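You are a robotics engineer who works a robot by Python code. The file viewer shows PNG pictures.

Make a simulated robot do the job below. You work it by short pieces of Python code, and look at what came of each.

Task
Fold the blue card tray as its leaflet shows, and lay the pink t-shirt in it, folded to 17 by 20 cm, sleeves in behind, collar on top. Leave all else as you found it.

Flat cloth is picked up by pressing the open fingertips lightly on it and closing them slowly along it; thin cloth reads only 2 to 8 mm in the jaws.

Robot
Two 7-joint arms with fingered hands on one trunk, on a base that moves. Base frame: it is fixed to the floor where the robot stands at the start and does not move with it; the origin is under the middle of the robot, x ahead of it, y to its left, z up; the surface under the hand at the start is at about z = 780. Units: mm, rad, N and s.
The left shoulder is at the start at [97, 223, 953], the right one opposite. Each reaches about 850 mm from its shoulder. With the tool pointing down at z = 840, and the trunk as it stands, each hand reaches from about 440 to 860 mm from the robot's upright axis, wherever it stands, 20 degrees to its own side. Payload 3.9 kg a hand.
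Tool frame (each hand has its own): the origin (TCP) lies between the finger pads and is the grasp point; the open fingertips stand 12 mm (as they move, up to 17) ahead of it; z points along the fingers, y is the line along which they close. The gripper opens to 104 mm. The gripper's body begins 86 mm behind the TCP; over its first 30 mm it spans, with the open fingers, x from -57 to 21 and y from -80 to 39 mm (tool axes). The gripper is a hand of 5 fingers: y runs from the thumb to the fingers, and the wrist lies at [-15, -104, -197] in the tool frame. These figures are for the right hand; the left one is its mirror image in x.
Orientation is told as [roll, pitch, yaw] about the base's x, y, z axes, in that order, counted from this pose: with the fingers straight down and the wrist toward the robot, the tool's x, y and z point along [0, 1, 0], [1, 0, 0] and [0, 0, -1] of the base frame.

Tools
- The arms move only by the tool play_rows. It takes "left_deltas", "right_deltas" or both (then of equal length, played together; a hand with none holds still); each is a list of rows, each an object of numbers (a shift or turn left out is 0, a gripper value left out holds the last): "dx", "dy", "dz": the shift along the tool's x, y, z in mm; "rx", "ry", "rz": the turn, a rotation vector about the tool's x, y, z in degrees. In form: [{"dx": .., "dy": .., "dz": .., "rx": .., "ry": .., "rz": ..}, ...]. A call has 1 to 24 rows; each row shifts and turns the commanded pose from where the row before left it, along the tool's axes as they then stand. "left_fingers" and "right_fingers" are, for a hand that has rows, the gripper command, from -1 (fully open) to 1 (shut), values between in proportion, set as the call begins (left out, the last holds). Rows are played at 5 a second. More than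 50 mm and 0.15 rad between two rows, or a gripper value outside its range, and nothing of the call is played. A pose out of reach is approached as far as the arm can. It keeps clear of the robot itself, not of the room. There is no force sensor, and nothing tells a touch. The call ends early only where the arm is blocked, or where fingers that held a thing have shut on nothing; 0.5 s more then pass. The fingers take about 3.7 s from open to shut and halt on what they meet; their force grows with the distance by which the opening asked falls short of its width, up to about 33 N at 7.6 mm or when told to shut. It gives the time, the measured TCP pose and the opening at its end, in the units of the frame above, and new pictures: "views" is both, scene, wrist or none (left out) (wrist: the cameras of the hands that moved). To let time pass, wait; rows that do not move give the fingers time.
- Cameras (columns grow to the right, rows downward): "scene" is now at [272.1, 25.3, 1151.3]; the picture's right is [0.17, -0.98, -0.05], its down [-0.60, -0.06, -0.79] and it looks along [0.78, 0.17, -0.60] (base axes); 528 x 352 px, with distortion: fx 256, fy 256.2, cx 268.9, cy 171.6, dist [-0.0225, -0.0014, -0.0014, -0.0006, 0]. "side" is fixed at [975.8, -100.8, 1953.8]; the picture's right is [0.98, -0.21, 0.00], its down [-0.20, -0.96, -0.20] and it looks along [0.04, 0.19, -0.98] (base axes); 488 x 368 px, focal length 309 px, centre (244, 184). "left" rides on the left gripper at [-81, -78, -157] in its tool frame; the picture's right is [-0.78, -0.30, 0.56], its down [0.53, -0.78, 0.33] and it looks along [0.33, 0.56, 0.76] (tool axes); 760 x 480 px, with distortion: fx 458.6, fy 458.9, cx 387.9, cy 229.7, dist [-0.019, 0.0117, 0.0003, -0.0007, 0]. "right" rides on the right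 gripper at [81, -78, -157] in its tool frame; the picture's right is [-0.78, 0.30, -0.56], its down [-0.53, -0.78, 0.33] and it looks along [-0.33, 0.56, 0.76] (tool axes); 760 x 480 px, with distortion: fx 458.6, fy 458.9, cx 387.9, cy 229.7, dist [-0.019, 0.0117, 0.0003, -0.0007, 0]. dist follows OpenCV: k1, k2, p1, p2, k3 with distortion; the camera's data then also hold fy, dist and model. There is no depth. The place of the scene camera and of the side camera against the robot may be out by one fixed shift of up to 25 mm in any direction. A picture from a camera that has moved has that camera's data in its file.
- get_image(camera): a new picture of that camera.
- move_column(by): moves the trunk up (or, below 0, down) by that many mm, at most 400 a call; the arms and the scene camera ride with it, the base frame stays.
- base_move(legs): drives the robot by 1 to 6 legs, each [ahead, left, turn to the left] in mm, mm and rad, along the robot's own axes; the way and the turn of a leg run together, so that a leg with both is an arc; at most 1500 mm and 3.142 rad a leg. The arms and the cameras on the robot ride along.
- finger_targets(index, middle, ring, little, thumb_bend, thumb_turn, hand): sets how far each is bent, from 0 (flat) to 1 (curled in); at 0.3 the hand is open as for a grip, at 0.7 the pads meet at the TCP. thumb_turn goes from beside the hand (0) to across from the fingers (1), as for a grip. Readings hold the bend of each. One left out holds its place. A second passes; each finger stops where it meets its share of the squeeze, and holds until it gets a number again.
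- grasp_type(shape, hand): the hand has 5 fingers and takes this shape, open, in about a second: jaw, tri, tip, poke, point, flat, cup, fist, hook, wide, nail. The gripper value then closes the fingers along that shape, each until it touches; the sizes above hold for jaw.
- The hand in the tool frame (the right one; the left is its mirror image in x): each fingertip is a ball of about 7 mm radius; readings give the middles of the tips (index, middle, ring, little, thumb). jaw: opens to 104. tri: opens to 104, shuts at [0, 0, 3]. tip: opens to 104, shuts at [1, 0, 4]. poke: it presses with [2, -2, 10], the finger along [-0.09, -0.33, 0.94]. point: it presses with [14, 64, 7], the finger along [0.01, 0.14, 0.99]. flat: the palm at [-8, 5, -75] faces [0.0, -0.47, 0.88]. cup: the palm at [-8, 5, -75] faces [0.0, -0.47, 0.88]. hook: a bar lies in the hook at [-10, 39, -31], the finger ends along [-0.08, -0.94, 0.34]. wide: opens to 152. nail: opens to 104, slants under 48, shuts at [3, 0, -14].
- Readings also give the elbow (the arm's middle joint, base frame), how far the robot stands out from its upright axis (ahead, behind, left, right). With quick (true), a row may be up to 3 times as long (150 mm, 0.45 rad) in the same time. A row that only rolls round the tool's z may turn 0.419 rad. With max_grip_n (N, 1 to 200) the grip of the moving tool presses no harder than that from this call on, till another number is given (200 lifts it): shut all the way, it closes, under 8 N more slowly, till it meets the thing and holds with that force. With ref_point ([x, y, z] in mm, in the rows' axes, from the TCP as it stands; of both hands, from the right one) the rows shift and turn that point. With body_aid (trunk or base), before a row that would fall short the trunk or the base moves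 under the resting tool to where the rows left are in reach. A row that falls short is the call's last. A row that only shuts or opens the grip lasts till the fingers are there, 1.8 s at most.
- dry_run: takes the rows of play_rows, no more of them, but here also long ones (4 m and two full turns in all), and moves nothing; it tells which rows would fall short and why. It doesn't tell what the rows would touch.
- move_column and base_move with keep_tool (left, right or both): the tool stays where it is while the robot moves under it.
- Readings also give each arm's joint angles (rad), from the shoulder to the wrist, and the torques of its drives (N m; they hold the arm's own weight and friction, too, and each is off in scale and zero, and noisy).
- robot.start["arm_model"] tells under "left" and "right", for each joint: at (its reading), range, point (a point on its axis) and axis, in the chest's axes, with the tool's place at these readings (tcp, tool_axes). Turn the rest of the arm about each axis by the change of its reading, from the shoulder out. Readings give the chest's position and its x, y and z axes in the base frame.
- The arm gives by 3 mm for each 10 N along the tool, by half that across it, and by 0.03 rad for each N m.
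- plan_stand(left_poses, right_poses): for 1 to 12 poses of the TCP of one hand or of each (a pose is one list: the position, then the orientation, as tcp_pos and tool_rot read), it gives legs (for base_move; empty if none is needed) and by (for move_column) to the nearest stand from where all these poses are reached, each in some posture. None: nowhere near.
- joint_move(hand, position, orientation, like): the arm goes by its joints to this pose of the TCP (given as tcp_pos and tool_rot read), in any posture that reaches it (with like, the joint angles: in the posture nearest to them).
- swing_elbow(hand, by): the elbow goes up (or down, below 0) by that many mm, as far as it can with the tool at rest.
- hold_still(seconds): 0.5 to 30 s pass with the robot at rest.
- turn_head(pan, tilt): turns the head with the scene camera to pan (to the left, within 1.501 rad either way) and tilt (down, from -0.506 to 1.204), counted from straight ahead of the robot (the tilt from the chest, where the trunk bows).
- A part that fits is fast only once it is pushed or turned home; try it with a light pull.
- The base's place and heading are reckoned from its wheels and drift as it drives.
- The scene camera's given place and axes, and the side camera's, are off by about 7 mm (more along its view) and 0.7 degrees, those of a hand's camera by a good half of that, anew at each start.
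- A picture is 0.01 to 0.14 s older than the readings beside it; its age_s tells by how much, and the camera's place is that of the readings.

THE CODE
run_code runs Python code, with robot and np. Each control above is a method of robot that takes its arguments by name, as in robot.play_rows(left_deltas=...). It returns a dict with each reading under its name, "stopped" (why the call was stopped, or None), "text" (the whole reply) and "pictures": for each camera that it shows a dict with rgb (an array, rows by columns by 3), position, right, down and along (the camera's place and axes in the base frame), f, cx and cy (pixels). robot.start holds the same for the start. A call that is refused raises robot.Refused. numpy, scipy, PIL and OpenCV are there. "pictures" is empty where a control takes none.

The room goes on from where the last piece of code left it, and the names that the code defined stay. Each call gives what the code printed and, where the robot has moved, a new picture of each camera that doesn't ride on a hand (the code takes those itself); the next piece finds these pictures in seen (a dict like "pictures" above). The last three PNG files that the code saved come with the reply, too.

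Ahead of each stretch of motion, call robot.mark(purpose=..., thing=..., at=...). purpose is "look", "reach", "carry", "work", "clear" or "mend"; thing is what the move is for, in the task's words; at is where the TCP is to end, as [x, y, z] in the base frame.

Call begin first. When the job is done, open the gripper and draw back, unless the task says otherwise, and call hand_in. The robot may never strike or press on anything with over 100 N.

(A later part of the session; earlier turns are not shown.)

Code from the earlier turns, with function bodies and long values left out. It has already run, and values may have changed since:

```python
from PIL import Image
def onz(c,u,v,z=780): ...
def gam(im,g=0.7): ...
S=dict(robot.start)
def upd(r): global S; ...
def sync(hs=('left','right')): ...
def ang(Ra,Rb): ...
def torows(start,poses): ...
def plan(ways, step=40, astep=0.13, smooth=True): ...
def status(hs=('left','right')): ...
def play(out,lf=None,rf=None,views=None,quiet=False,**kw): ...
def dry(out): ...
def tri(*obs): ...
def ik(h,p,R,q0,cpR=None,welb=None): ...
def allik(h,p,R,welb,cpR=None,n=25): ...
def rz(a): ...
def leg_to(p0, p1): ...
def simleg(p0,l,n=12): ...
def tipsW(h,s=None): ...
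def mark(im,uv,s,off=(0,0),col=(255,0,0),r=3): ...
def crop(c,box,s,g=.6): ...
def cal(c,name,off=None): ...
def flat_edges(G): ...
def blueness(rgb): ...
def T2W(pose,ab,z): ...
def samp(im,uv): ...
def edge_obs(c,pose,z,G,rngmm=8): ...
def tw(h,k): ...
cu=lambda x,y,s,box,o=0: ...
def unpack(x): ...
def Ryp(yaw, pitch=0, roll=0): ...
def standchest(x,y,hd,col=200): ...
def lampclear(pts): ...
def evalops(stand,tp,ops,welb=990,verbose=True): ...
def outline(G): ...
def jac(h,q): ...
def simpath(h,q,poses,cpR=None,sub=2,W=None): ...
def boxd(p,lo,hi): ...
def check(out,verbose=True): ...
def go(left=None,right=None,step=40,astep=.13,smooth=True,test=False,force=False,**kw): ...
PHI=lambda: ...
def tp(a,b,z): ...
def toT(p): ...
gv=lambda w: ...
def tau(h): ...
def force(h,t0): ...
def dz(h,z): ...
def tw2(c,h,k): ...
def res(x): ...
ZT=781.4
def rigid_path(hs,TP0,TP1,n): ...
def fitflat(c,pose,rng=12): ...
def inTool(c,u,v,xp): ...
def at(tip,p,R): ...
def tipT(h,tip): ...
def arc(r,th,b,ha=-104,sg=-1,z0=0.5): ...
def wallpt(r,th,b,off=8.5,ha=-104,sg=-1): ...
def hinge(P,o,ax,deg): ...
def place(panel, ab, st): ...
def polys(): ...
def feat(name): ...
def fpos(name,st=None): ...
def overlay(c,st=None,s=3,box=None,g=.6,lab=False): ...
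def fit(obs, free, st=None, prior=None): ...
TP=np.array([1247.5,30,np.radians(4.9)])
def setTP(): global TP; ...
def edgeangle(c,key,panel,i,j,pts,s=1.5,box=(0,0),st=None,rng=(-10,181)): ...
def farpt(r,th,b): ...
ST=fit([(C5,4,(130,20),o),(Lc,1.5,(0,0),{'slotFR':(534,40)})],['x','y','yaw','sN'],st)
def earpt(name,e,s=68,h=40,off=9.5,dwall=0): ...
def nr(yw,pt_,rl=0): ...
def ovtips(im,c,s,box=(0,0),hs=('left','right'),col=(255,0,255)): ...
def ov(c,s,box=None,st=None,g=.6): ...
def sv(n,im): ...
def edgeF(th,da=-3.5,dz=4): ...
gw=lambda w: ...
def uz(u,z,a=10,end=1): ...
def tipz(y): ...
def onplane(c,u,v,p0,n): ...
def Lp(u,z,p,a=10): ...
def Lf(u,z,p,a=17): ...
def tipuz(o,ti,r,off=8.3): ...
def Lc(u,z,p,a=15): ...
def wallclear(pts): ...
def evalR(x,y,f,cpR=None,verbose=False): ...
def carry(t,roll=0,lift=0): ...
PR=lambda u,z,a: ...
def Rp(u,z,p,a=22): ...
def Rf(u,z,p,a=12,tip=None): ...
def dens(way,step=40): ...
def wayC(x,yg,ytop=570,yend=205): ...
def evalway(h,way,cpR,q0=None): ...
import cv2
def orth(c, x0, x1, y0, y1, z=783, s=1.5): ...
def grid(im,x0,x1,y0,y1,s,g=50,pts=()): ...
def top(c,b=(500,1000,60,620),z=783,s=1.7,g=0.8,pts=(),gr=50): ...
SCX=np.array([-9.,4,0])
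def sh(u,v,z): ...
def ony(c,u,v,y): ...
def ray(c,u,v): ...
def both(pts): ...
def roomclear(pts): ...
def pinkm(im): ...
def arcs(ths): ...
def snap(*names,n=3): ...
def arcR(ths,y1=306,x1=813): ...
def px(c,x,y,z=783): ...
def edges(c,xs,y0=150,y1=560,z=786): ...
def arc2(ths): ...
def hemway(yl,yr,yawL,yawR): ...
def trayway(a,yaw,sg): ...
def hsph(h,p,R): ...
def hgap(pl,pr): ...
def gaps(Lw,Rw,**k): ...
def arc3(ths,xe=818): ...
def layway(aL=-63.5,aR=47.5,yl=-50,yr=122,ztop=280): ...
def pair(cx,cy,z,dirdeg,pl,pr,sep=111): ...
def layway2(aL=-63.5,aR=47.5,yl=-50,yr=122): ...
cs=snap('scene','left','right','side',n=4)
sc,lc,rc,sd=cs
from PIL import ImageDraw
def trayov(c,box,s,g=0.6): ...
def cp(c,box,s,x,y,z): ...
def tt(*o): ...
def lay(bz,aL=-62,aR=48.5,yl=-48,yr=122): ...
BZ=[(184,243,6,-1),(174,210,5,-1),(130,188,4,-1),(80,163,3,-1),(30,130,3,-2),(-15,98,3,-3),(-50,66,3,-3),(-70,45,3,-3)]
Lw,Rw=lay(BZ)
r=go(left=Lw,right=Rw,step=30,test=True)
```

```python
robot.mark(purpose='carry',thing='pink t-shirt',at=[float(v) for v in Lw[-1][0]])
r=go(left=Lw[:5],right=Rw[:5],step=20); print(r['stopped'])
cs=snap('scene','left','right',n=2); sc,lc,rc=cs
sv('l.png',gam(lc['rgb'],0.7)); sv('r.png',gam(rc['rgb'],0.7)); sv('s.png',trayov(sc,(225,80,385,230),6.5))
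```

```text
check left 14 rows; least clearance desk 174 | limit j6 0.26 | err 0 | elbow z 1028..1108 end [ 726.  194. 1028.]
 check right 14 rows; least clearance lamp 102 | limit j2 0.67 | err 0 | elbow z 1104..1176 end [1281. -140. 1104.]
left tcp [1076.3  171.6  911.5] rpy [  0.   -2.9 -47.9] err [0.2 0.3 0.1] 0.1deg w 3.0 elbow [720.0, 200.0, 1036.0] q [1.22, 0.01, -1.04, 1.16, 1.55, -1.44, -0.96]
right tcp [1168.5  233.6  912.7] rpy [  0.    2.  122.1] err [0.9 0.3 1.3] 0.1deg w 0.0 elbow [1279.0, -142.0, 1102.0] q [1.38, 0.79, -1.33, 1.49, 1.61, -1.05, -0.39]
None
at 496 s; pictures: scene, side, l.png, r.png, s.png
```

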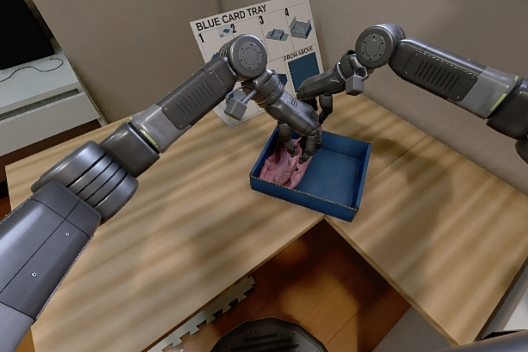

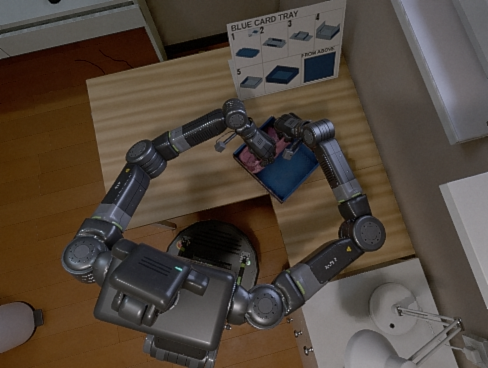

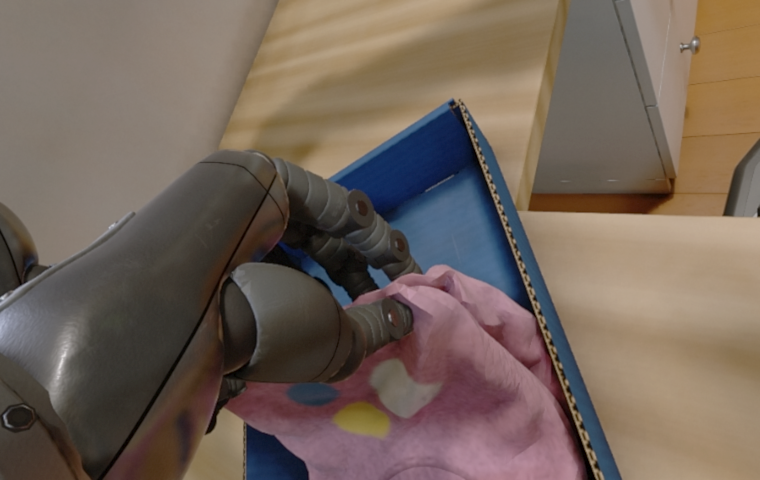

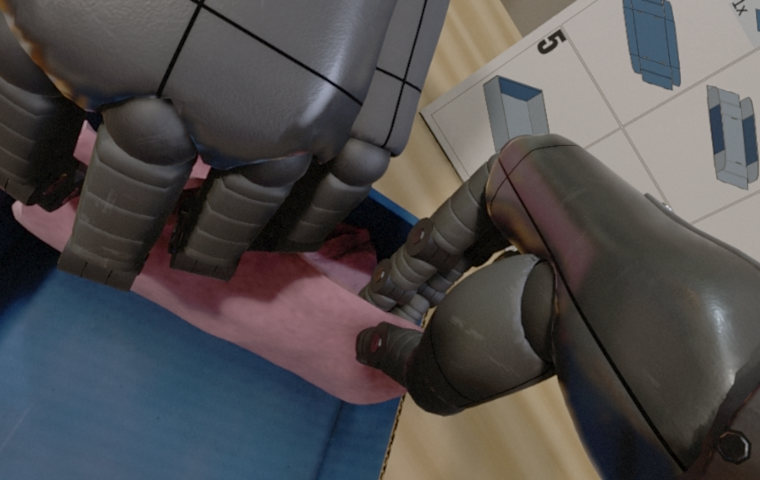

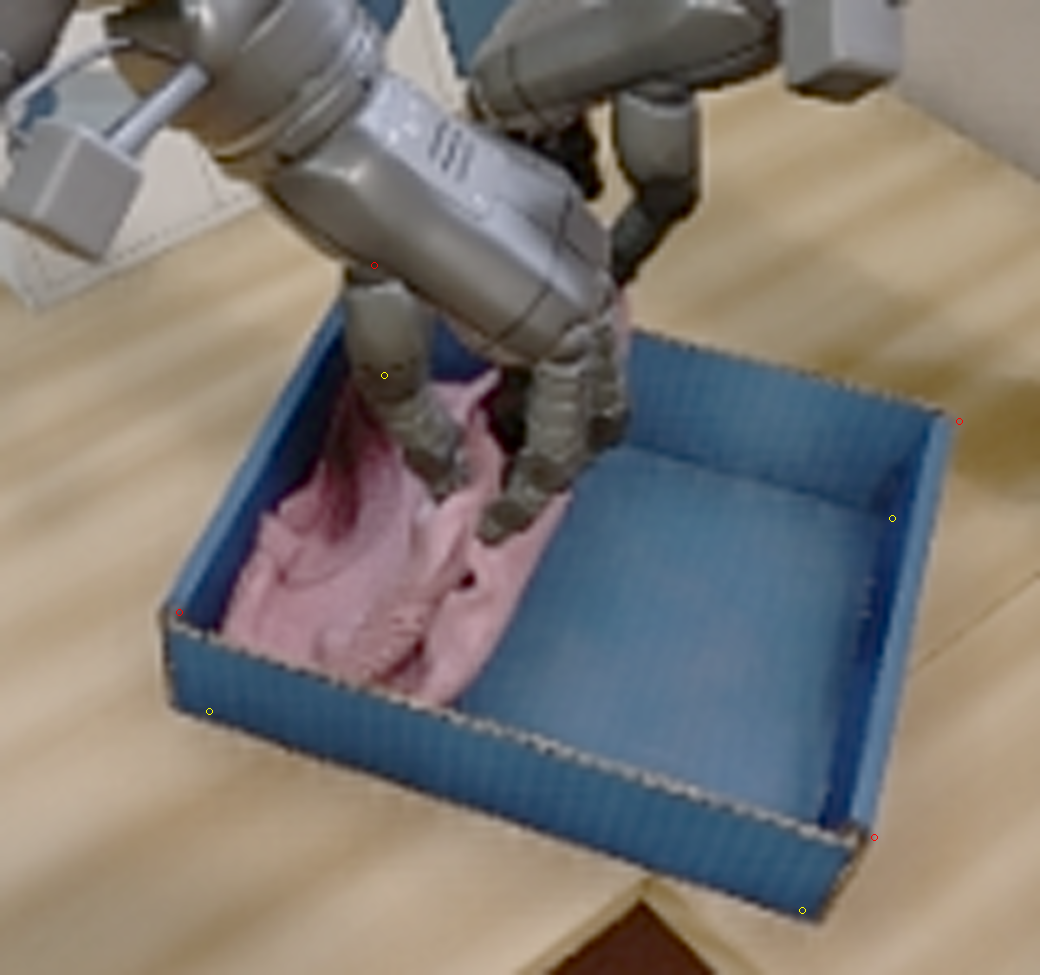

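```python
cs=snap('scene','left','right','side',n=4); sc,lc,rc,sd=cs
def ttop(c,z=10,s=3.4,g=0.65,da=0,db=0,lim=150):
    # tray-frame top view: right = -b, up = +a
    n=int(2*lim*s); bb=lim-(np.arange(n)+.5)/s; aa=lim-(np.arange(n)+.5)/s
    A,B=np.meshgrid(aa+da,bb+db,indexing='ij')
    cz,sz=np.cos(TP[2]),np.sin(TP[2])
    X=TP[0]+A*cz-B*sz; Y=TP[1]+A*sz+B*cz
    P3=np.stack([X,Y,np.full_like(X,ZT+z)],-1).reshape(-1,3)-np.array(c['position'])
    xc=P3@np.array(c['right']); yc=P3@np.array(c['down']); zc=P3@np.array(c['along'])
    x=xc/zc; y=yc/zc
    if c.get('dist') is not None:
        k1,k2,p1,p2,k3=c['dist']; r2=x*x+y*y; f=1+k1*r2+k2*r2*r2+k3*r2**3
        x,y=x*f+2*p1*x*y+p2*(r2+2*x*x),y*f+p1*(r2+2*y*y)+2*p2*x*y
    u=(c['f']*x+c['cx']).reshape(n,n).astype(np.float32); v=(c.get('fy',c['f'])*y+c['cy']).reshape(n,n).astype(np.float32)
    im=cv2.remap(gam(c['rgb'],g),u,v,cv2.INTER_CUBIC)
    I=Image.fromarray(im); d=ImageDraw.Draw(I)
    for t in range(-100,101,50):
        q=(lim-t)*s
        for t2 in range(-100,101,50):
            q2=(lim-t2)*s; d.line([q-5,q2,q+5,q2],fill='white'); d.line([q,q2-5,q,q2+5],fill='white')
        d.text((q-10,2),'b%d'%t,fill='yellow'); d.text((2,q-5),'a%d'%t,fill='yellow')
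    d.rectangle([(lim-118)*s,(lim-102)*s,(lim+118)*s,(lim+102)*s],outline='yellow')
    return np.array(I)
import cv2
sv('a.png',ttop(sc)); sv('b.png',ttop(lc)); sv('c.png',ttop(sd))
```

```text
at 496 s; pictures: a.png, b.png, c.png
```

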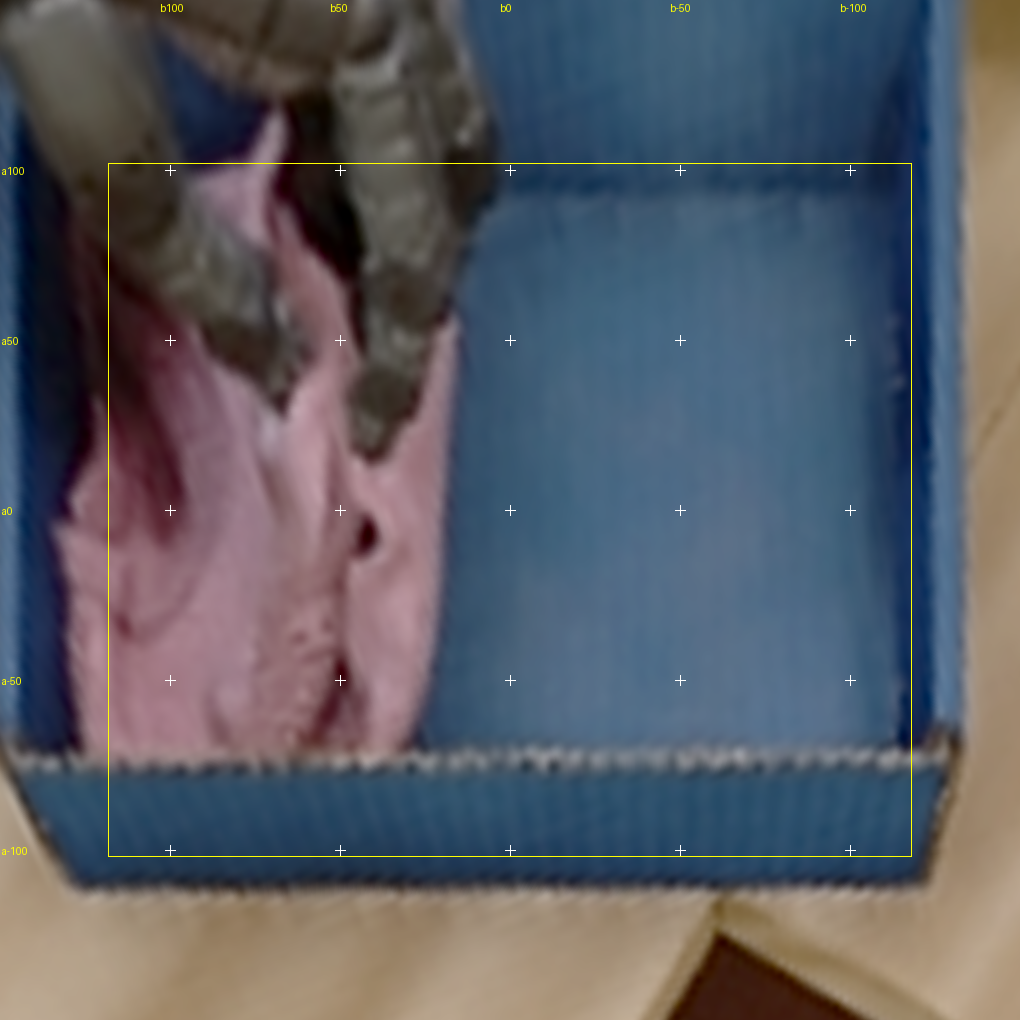

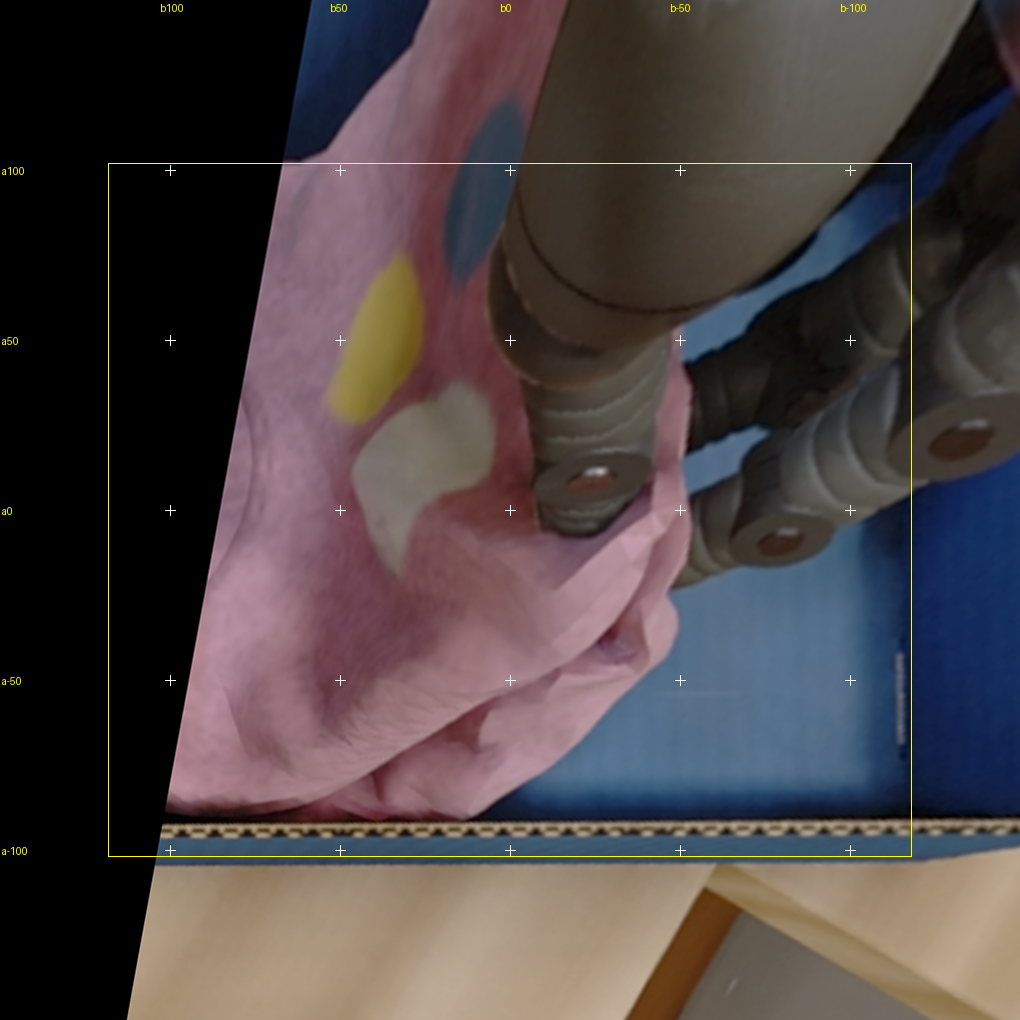

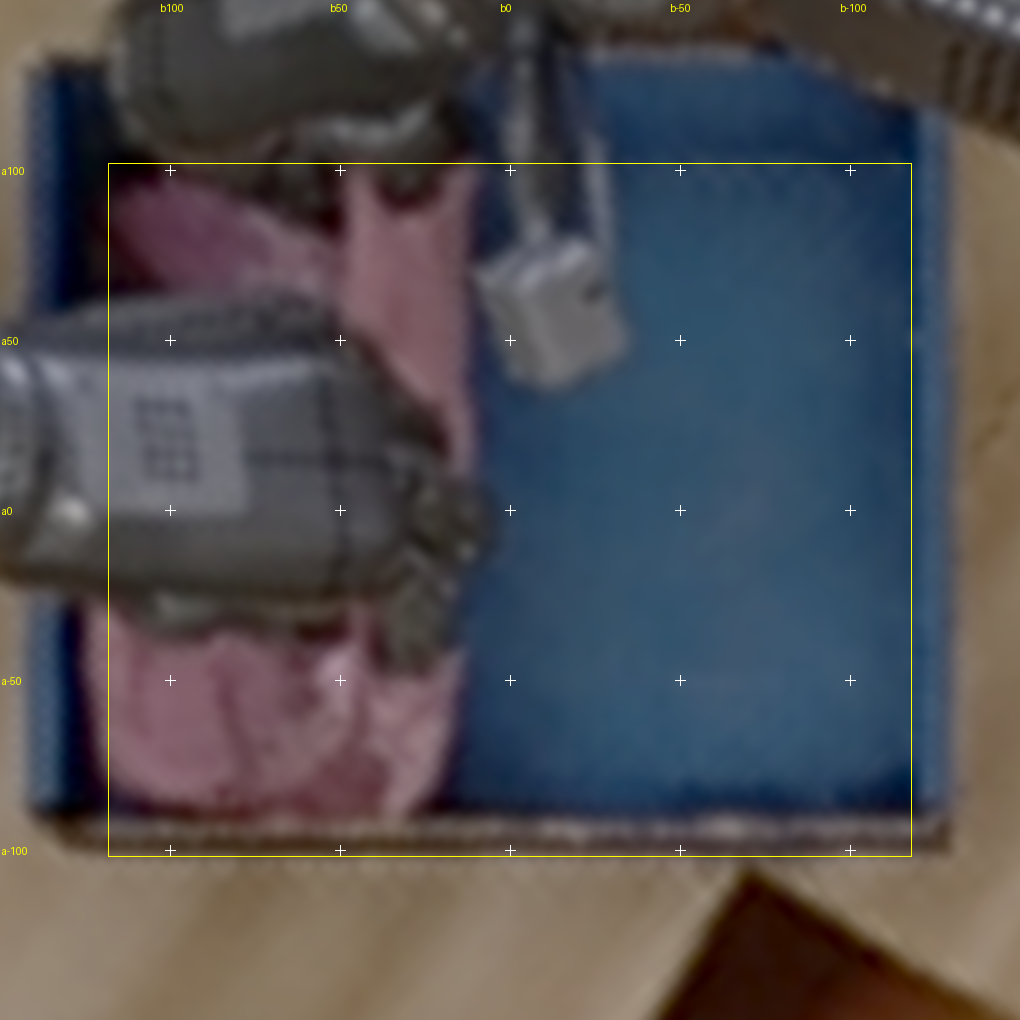

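```python
BZ2=[(-12,100,3,-3),(-48,68,3,-3),(-72,43,3,-3)]
Lw,Rw=lay(BZ2,aL=-60.5,aR=50)
r=go(left=Lw,right=Rw,step=16,test=True); print(r['text'][:30])
if 'every row' in r['text']:
    r=go(left=Lw,right=Rw,step=16); print(r['stopped'])
    cs=snap('scene','left','right','side',n=3); sc,lc,rc,sd=cs
    sv('l.png',gam(lc['rgb'],0.7)); sv('r.png',gam(rc['rgb'],0.7)); sv('s.png',trayov(sc,(225,80,385,230),6.5))
    for h in ('left','right'): print(h,np.round(toT(tipsW(h))).tolist())
```

```text
check left 11 rows; least clearance tray 104 | limit j2 0.22 | err 0 | elbow z 999..1032 end [768. 147. 999.]
 check right 11 rows; least clearance lamp 62 | limit j4 0.95 | err 0 | elbow z 1076..1097 end [1298. -221. 1076.]
dry: every row is in reach
left fingertips at the last pose, as now bent (base frame): [[1133.0, 70.0, 820.0], [1152.0, 84.0, 820.0], [1161.0, 99.0, 824.0], [1172.0, 109.0, 836.0], [1132.0, 88.0, 822.0]]
right fingertips at the last pose, as now bent (base frame): [[1222.0, 145.0, 822.0], [1235.0, 157.0, 820.0], [1251.0, 164.0, 824.0], [1262.0, 175.0, 837.0], [1236.0, 136.0, 823.0]]
every row is in reach
left fin
 check left 11 rows; least clearance tray 104 | limit j2 0.22 | err 0 | elbow z 999..1032 end [768. 147. 999.]
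 check right 11 rows; least clearance lamp 62 | limit j4 0.95 | err 0 | elbow z 1076..1097 end [1298. -221. 1076.]
left tcp [1134.6   87.7  823.8] rpy [  0.   -2.8 -47.9] err [ 0.1 -0.  -0.6] 0.2deg w 3.0 elbow [764.0, 174.0, 1042.0] q [1.25, -0.14, -1.46, 1.03, 1.73, -1.06, -0.97]
right tcp [1226.9  149.4  825.1] rpy [  0.1   2.9 122.2] err [ 0.9 -0.3  0.7] 0.2deg w 0.0 elbow [1296.0, -221.0, 1082.0] q [1.2, 1.02, -1.36, 1.56, 1.68, -0.9, -0.61]
None
left [[-72.0, -85.0, 39.0], [-49.0, -85.0, 38.0], [-32.0, -77.0, 43.0], [-17.0, -75.0, 55.0], [-62.0, -71.0, 41.0]]
right [[43.0, -73.0, 41.0], [62.0, -72.0, 38.0], [78.0, -75.0, 43.0], [94.0, -72.0, 55.0], [52.0, -89.0, 41.0]]
at 501 s; pictures: scene, side, l.png, r.png, s.png
```

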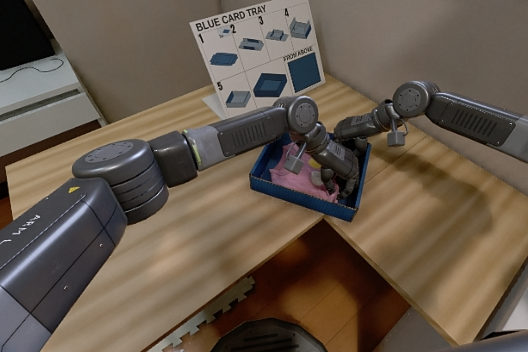

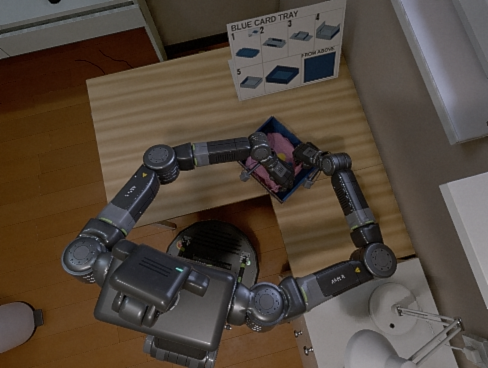

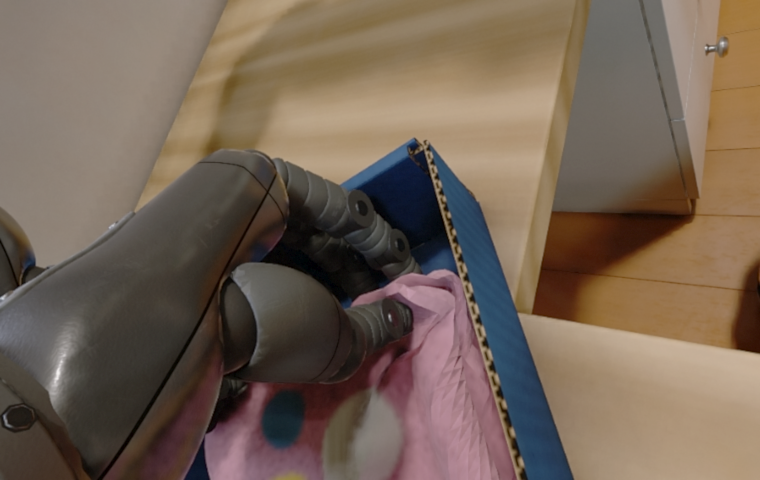

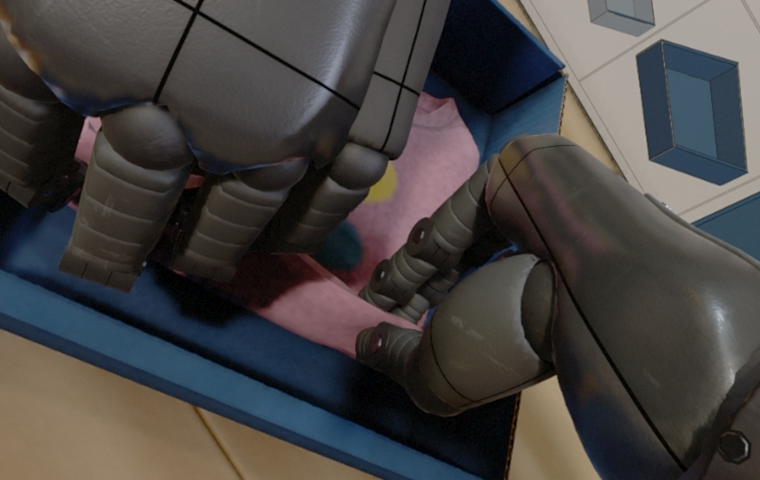

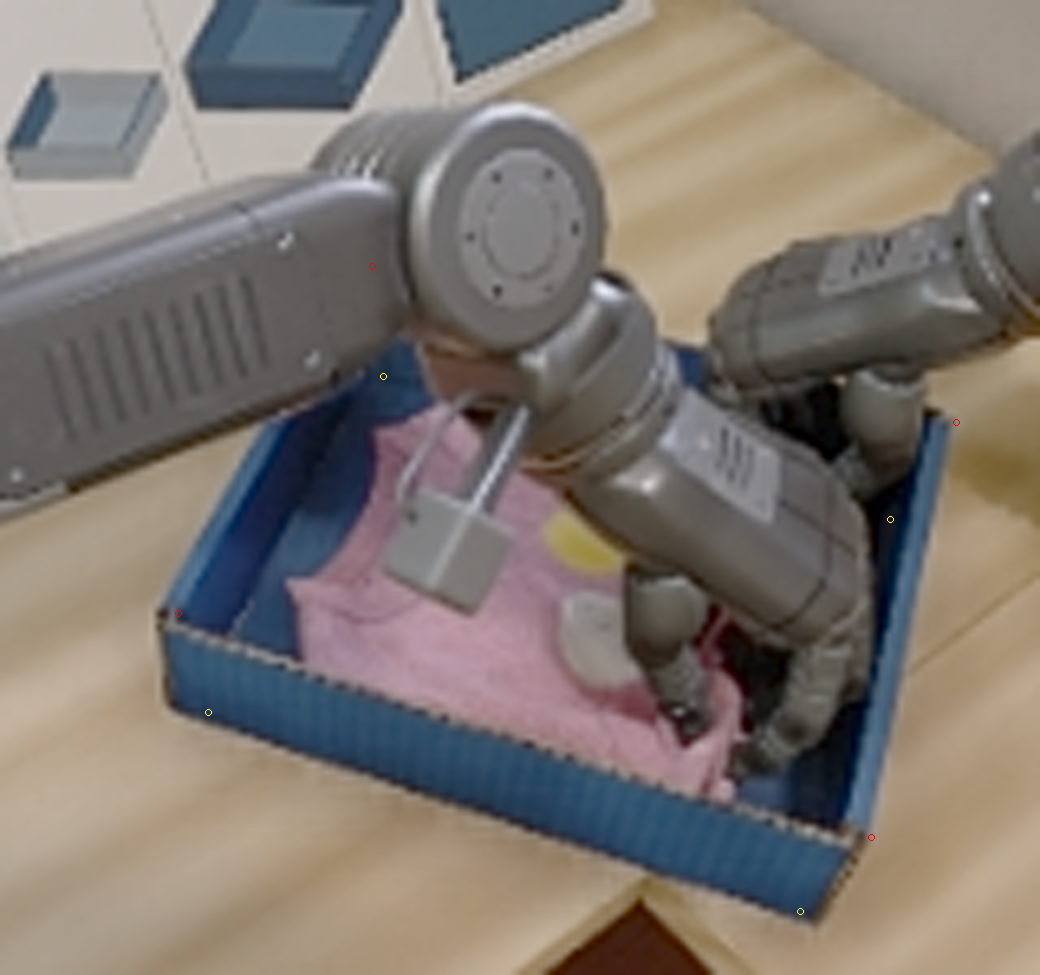

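```python
cs=snap('scene','left','right','side',n=4); sc,lc,rc,sd=cs
sv('a.png',ttop(sc,z=12)); sv('b.png',ttop(rc,z=12)); sv('c.png',ttop(lc,z=20))
for h in ('left','right'): print(h,S[h+'_bend'],S[h+'_fingertips'])
```

```text
left [0.65, 0.64, 0.69, 0.7, 0.7, 1.0] [[-12.9, 11.5, 3.6], [9.6, 14.4, 4.7], [27.9, 9.0, 0.0], [42.9, 9.9, -11.8], [-1.8, -1.4, 1.8]]
right [0.71, 0.71, 0.71, 0.72, 0.63, 1.0] [[7.1, -0.8, 2.8], [-11.4, 1.2, 5.8], [-27.5, -1.2, 0.6], [-42.9, 1.7, -11.5], [-1.5, -16.1, 3.1]]
at 507 s; pictures: a.png, b.png, c.png
```

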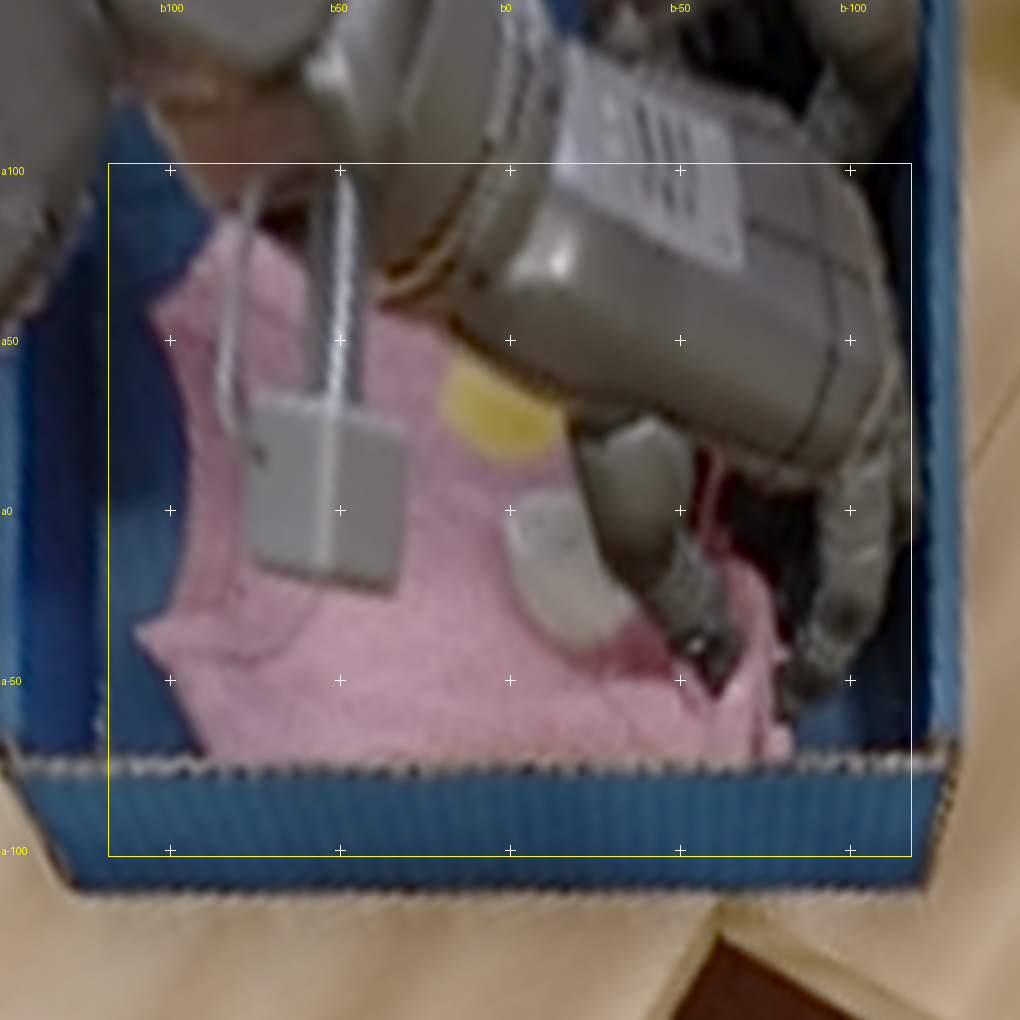

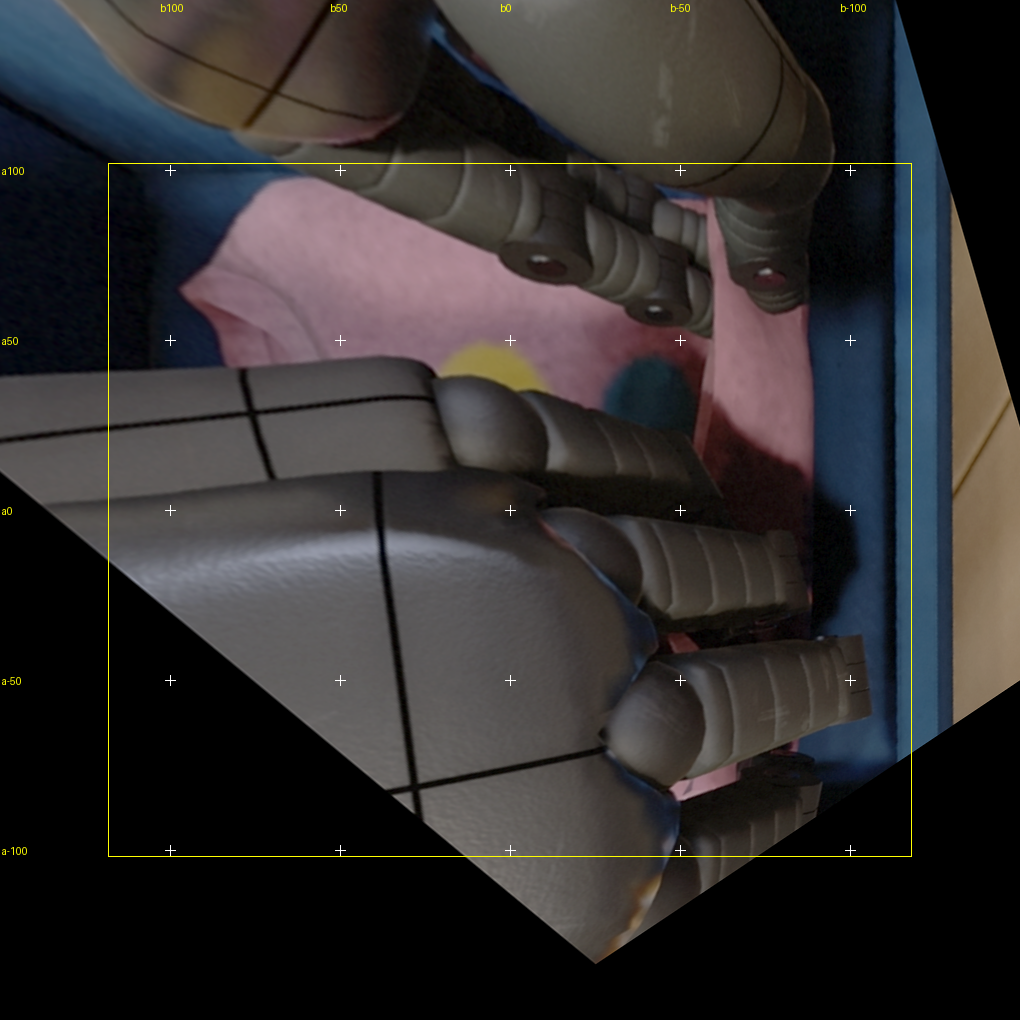

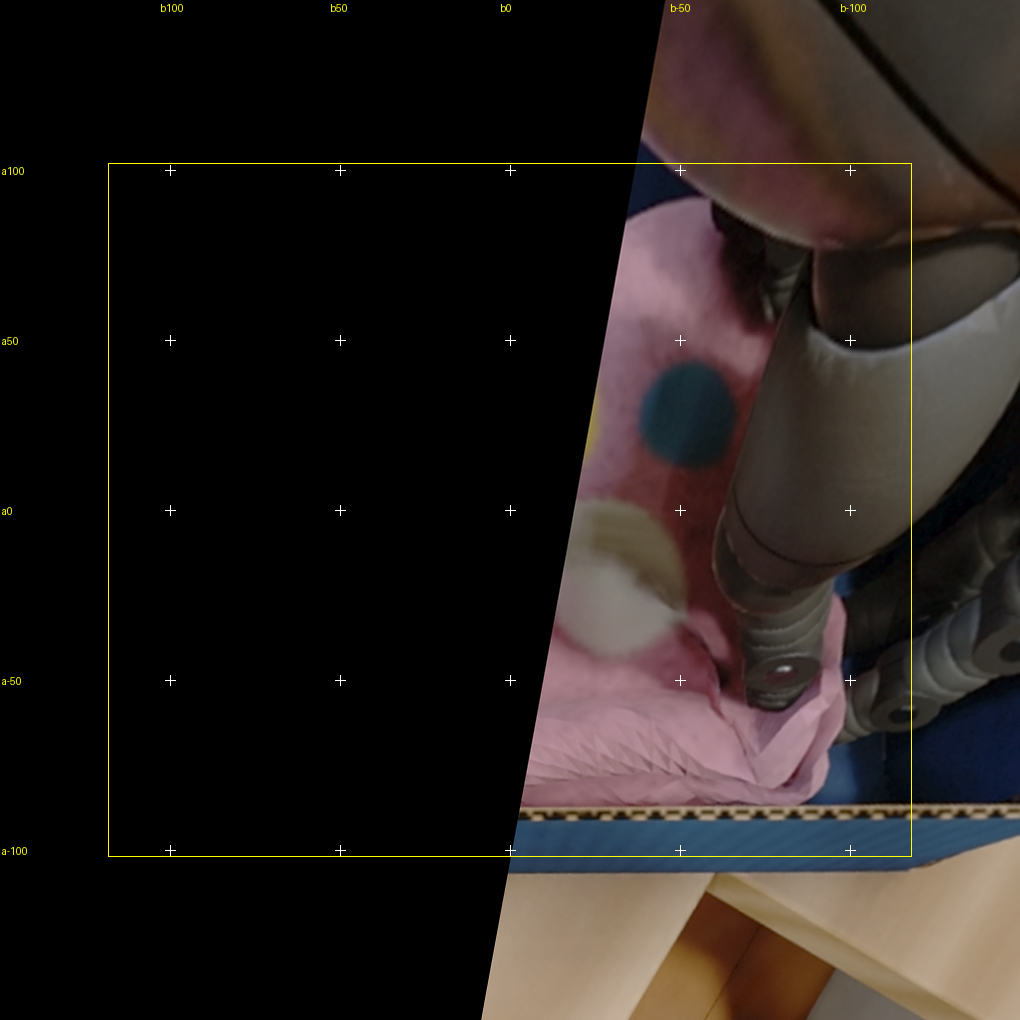

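```python
BZ3=[(-73,47,3,-3),(-75,62,3,-3),(-80,90,3,-3),(-78,135,3,-3)]
Lw,Rw=lay(BZ3,aL=-60.5,aR=50)
r=go(left=Lw,right=Rw,step=[3,8,14,24],test=True); print(r['text'][:30])
if 'every row' in r['text']:
    robot.mark(purpose='clear',thing='pink t-shirt',at=[float(v) for v in Lw[-1][0]])
    r=robot.play_rows(left_deltas=[{}],right_deltas=[{}],left_fingers=gv(24),right_fingers=gv(24)); upd(r); print(r['stopped'],r['left_width'],r['right_width'])
    if r['stopped'] is None:
        r=go(left=Lw,right=Rw,step=[5,9,15,24]); print(r['stopped'])
    cs=snap('scene','left','right','side',n=3); sc,lc,rc,sd=cs
    sv('l.png',gam(lc['rgb'],0.7)); sv('r.png',gam(rc['rgb'],0.7)); sv('s.png',trayov(sc,(225,80,385,230),6.5))
```

```text
check left 9 rows; least clearance tray 111 | limit j2 0.27 | err 0 | elbow z 1042..1089 end [ 770.  187. 1089.]
 check right 9 rows; least clearance lamp 51 | limit j4 0.87 | err 0 | elbow z 1079..1111 end [1306. -230. 1111.]
dry: every row is in reach
left fingertips at the last pose, as now bent (base frame): [[1136.0, 65.0, 912.0], [1156.0, 78.0, 912.0], [1164.0, 94.0, 916.0], [1175.0, 104.0, 928.0], [1135.0, 83.0, 914.0]]
right fingertips at the last pose, as now bent (base frame): [[1226.0, 140.0, 914.0], [1238.0, 152.0, 912.0], [1254.0, 159.0, 916.0], [1265.0, 170.0, 929.0], [1239.0, 131.0, 915.0]]
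every row is in reach
left fin
None 23.5 23.8
 check left 7 rows; least clearance tray 114 | limit j2 0.27 | err 0 | elbow z 1044..1089 end [ 770.  187. 1089.]
 check right 7 rows; least clearance lamp 51 | limit j4 0.87 | err 0 | elbow z 1080..1111 end [1306. -230. 1111.]
left tcp [1137.6   82.6  916.2] rpy [  0.   -2.8 -47.9] err [-0.3 -0.1 -0.2] 0.2deg w 26.5 elbow [767.0, 193.0, 1106.0] q [1.46, -0.12, -1.48, 1.13, 1.88, -1.09, -0.84]
right tcp [1230.4  143.9  917.4] rpy [  0.1   3.  122.1] err [ 1.  -0.8  1. ] 0.1deg w 24.0 elbow [1302.0, -231.0, 1112.0] q [1.34, 1.07, -1.28, 1.65, 1.72, -1.09, -0.52]
None
at 513 s; pictures: scene, side, l.png, r.png, s.png
```

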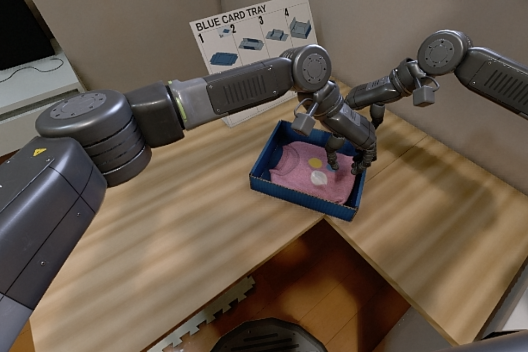

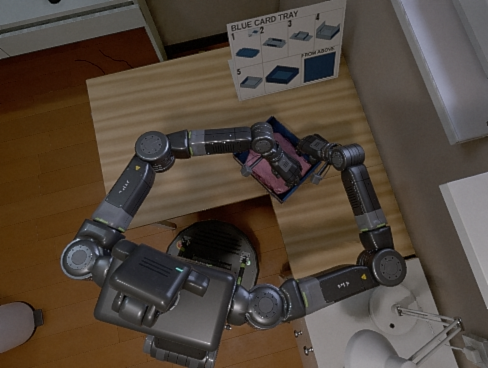

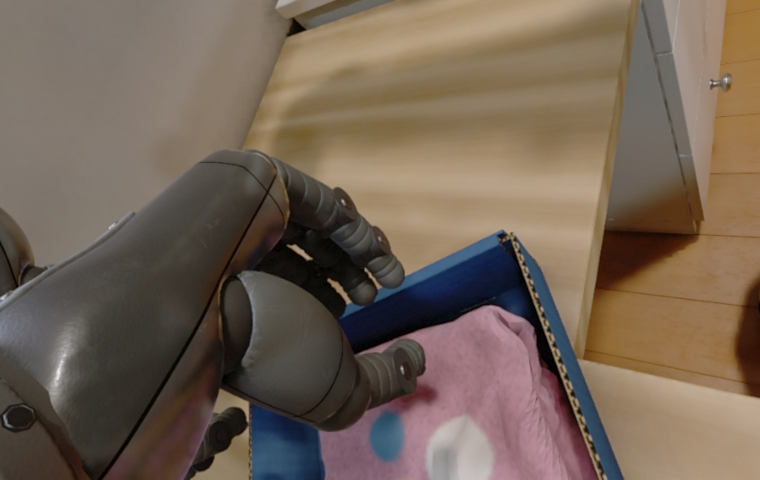

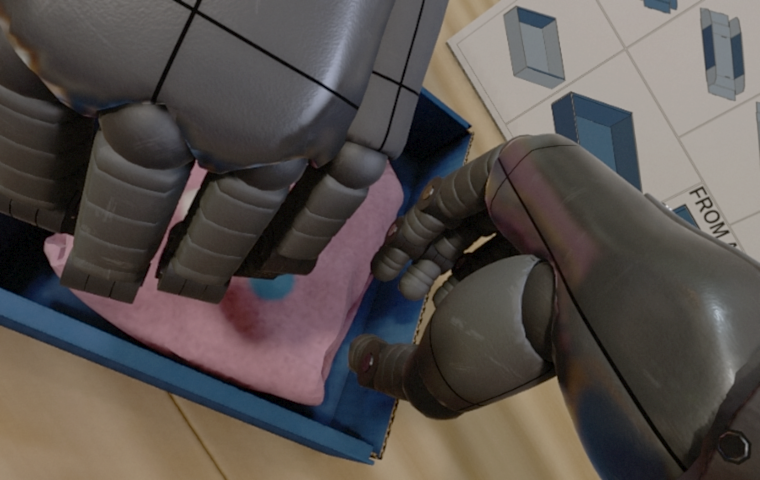

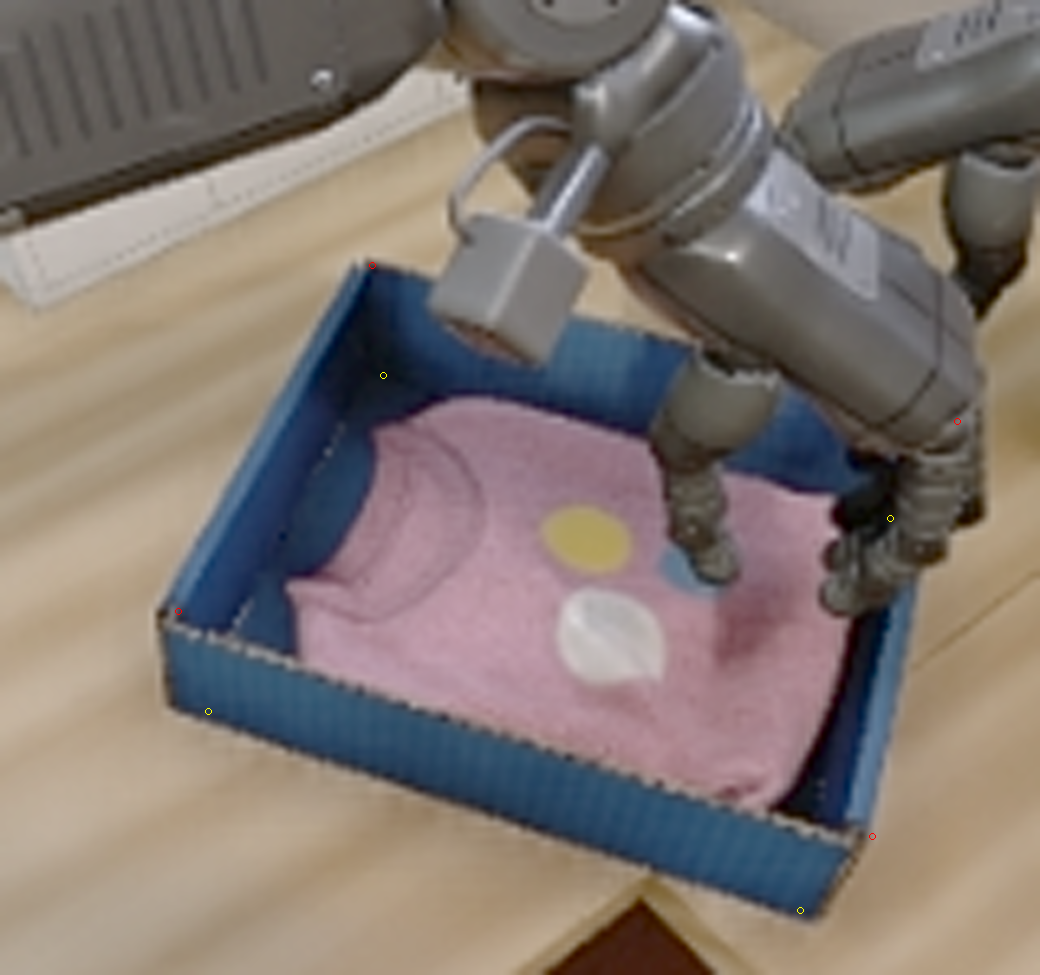

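```python
Lw=[(tp(-75,-20,185),Ryp(-44,4)),(tp(-110,160,255),Ryp(-30,6))]
for (a,b,z,yw) in [(140,-110,215,112),(150,-150,200,100),(120,-190,200,90),(170,-100,220,105),(60,-220,190,80),(150,-170,180,80)]:
    Rw=[(tp((50+a)/2-10,(-78+b)/2+8,175),Ryp((122+yw)/2+5,-3)),(tp(a,b,z),Ryp(yw,0))]
    print((a,b,z,yw),min(gaps(Lw,Rw)))
    check(plan({'left':Lw,'right':Rw},35,.13,True))
```

```text
(140, -110, 215, 112) 42
 check left 9 rows; least clearance tray 217 | limit j2 0.35 | err 0 | elbow z 1113..1154 end [ 576.  256. 1154.]
 check right 9 rows; least clearance lamp 54 | limit j6 0.78 | err 0 | elbow z 1113..1134 end [1306. -212. 1134.]
(150, -150, 200, 100) 44
 check left 9 rows; least clearance tray 217 | limit j2 0.35 | err 0 | elbow z 1113..1154 end [ 576.  256. 1154.]
 check right 9 rows; least clearance lamp 37 | limit j6 0.84 | err 0 | elbow z 1115..1132 end [1310. -249. 1132.]
(120, -190, 200, 90) 38
 check left 9 rows; least clearance tray 217 | limit j2 0.35 | err 0 | elbow z 1113..1154 end [ 576.  256. 1154.]
 check right 9 rows; least clearance lamp -4 | limit j4 0.86 | err 0 | elbow z 1116..1139 end [1308. -308. 1139.]
(170, -100, 220, 105) 48
 check left 9 rows; least clearance tray 217 | limit j2 0.35 | err 0 | elbow z 1113..1154 end [ 576.  256. 1154.]
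 check right 9 rows; least clearance lamp 56 | limit j6 0.79 | err 0 | elbow z 1113..1138 end [1302. -189. 1138.]
(60, -220, 190, 80) 28
 check left 9 rows; least clearance tray 217 | limit j2 0.35 | err 0 | elbow z 1113..1154 end [ 576.  256. 1154.]
 check right 9 rows; least clearance lamp -56 | limit j4 0.55 | err 0 | elbow z 1118..1150 end [1292. -374. 1150.]
(150, -170, 180, 80) 45
 check left 9 rows; least clearance tray 217 | limit j2 0.35 | err 0 | elbow z 1113..1154 end [ 576.  256. 1154.]
 check right 9 rows; least clearance lamp 16 | limit j4 0.88 | err 0 | elbow z 1116..1132 end [1310. -279. 1132.]
at 513 s; pictures: none, as the robot has not moved
```

```python
Lw=[(tp(-75,-20,185),Ryp(-44,4)),(tp(-110,160,255),Ryp(-30,6))]
Rw=[(tp(95,-80,175),Ryp(119,-3)),(tp(170,-90,215),Ryp(110,0))]
print(gaps(Lw,Rw))
r=go(left=Lw,right=Rw,step=30,test=True); print(r['text'][:30])
if 'every row' in r['text']:
    robot.mark(purpose='clear',thing='pink t-shirt',at=[float(v) for v in Lw[-1][0]])
    r=go(left=Lw,right=Rw,step=30,lf=-1,rf=-1); print(r['stopped'])
    cs=snap('scene','left','right','side',n=4); sc,lc,rc,sd=cs
    sv('l.png',gam(lc['rgb'],0.7)); sv('r.png',gam(rc['rgb'],0.7)); sv('s.png',trayov(sc,(225,80,385,230),6.5))
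```

```text
[46, 65, 87, 109, 133, 159, 188, 219, 250, 283]
 check left 10 rows; least clearance tray 217 | limit j2 0.35 | err 0 | elbow z 1114..1154 end [ 576.  256. 1154.]
 check right 10 rows; least clearance lamp 56 | limit j6 0.77 | err 0 | elbow z 1113..1136 end [1298. -175. 1136.]
dry: every row is in reach
left fingertips at the last pose, as now bent (base frame): [[977.0, 237.0, 1034.0], [986.0, 252.0, 1034.0], [994.0, 267.0, 1037.0], [1003.0, 279.0, 1050.0], [946.0, 262.0, 1032.0]]
right fingertips at the last pose, as now bent (base frame): [[1324.0, 218.0, 993.0], [1340.0, 223.0, 993.0], [1355.0, 230.0, 997.0], [1368.0, 236.0, 1009.0], [1343.0, 183.0, 994.0]]
every row is in reach
left fin
 check left 10 rows; least clearance tray 217 | limit j2 0.35 | err 0 | elbow z 1114..1154 end [ 576.  256. 1154.]
 check right 10 rows; least clearance lamp 56 | limit j6 0.77 | err 0 | elbow z 1113..1136 end [1298. -175. 1136.]
left tcp [ 963.1  252.5 1036.5] rpy [  0.2  -6.  -30. ] err [-0.4  0.4  0.1] 0.2deg w 104.0 elbow [574.0, 259.0, 1151.0] q [1.59, 0.52, -1.31, 1.49, 1.99, -1.23, -0.71]
right tcp [1336.5  202.   997.8] rpy [ -0.1   0.1 110.1] err [ 1.  -0.   1.4] 0.2deg w 96.0 elbow [1295.0, -176.0, 1139.0] q [1.52, 0.92, -1.23, 1.15, 1.76, -1.24, -0.61]
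None
at 518 s; pictures: scene, side, l.png, r.png, s.png
```

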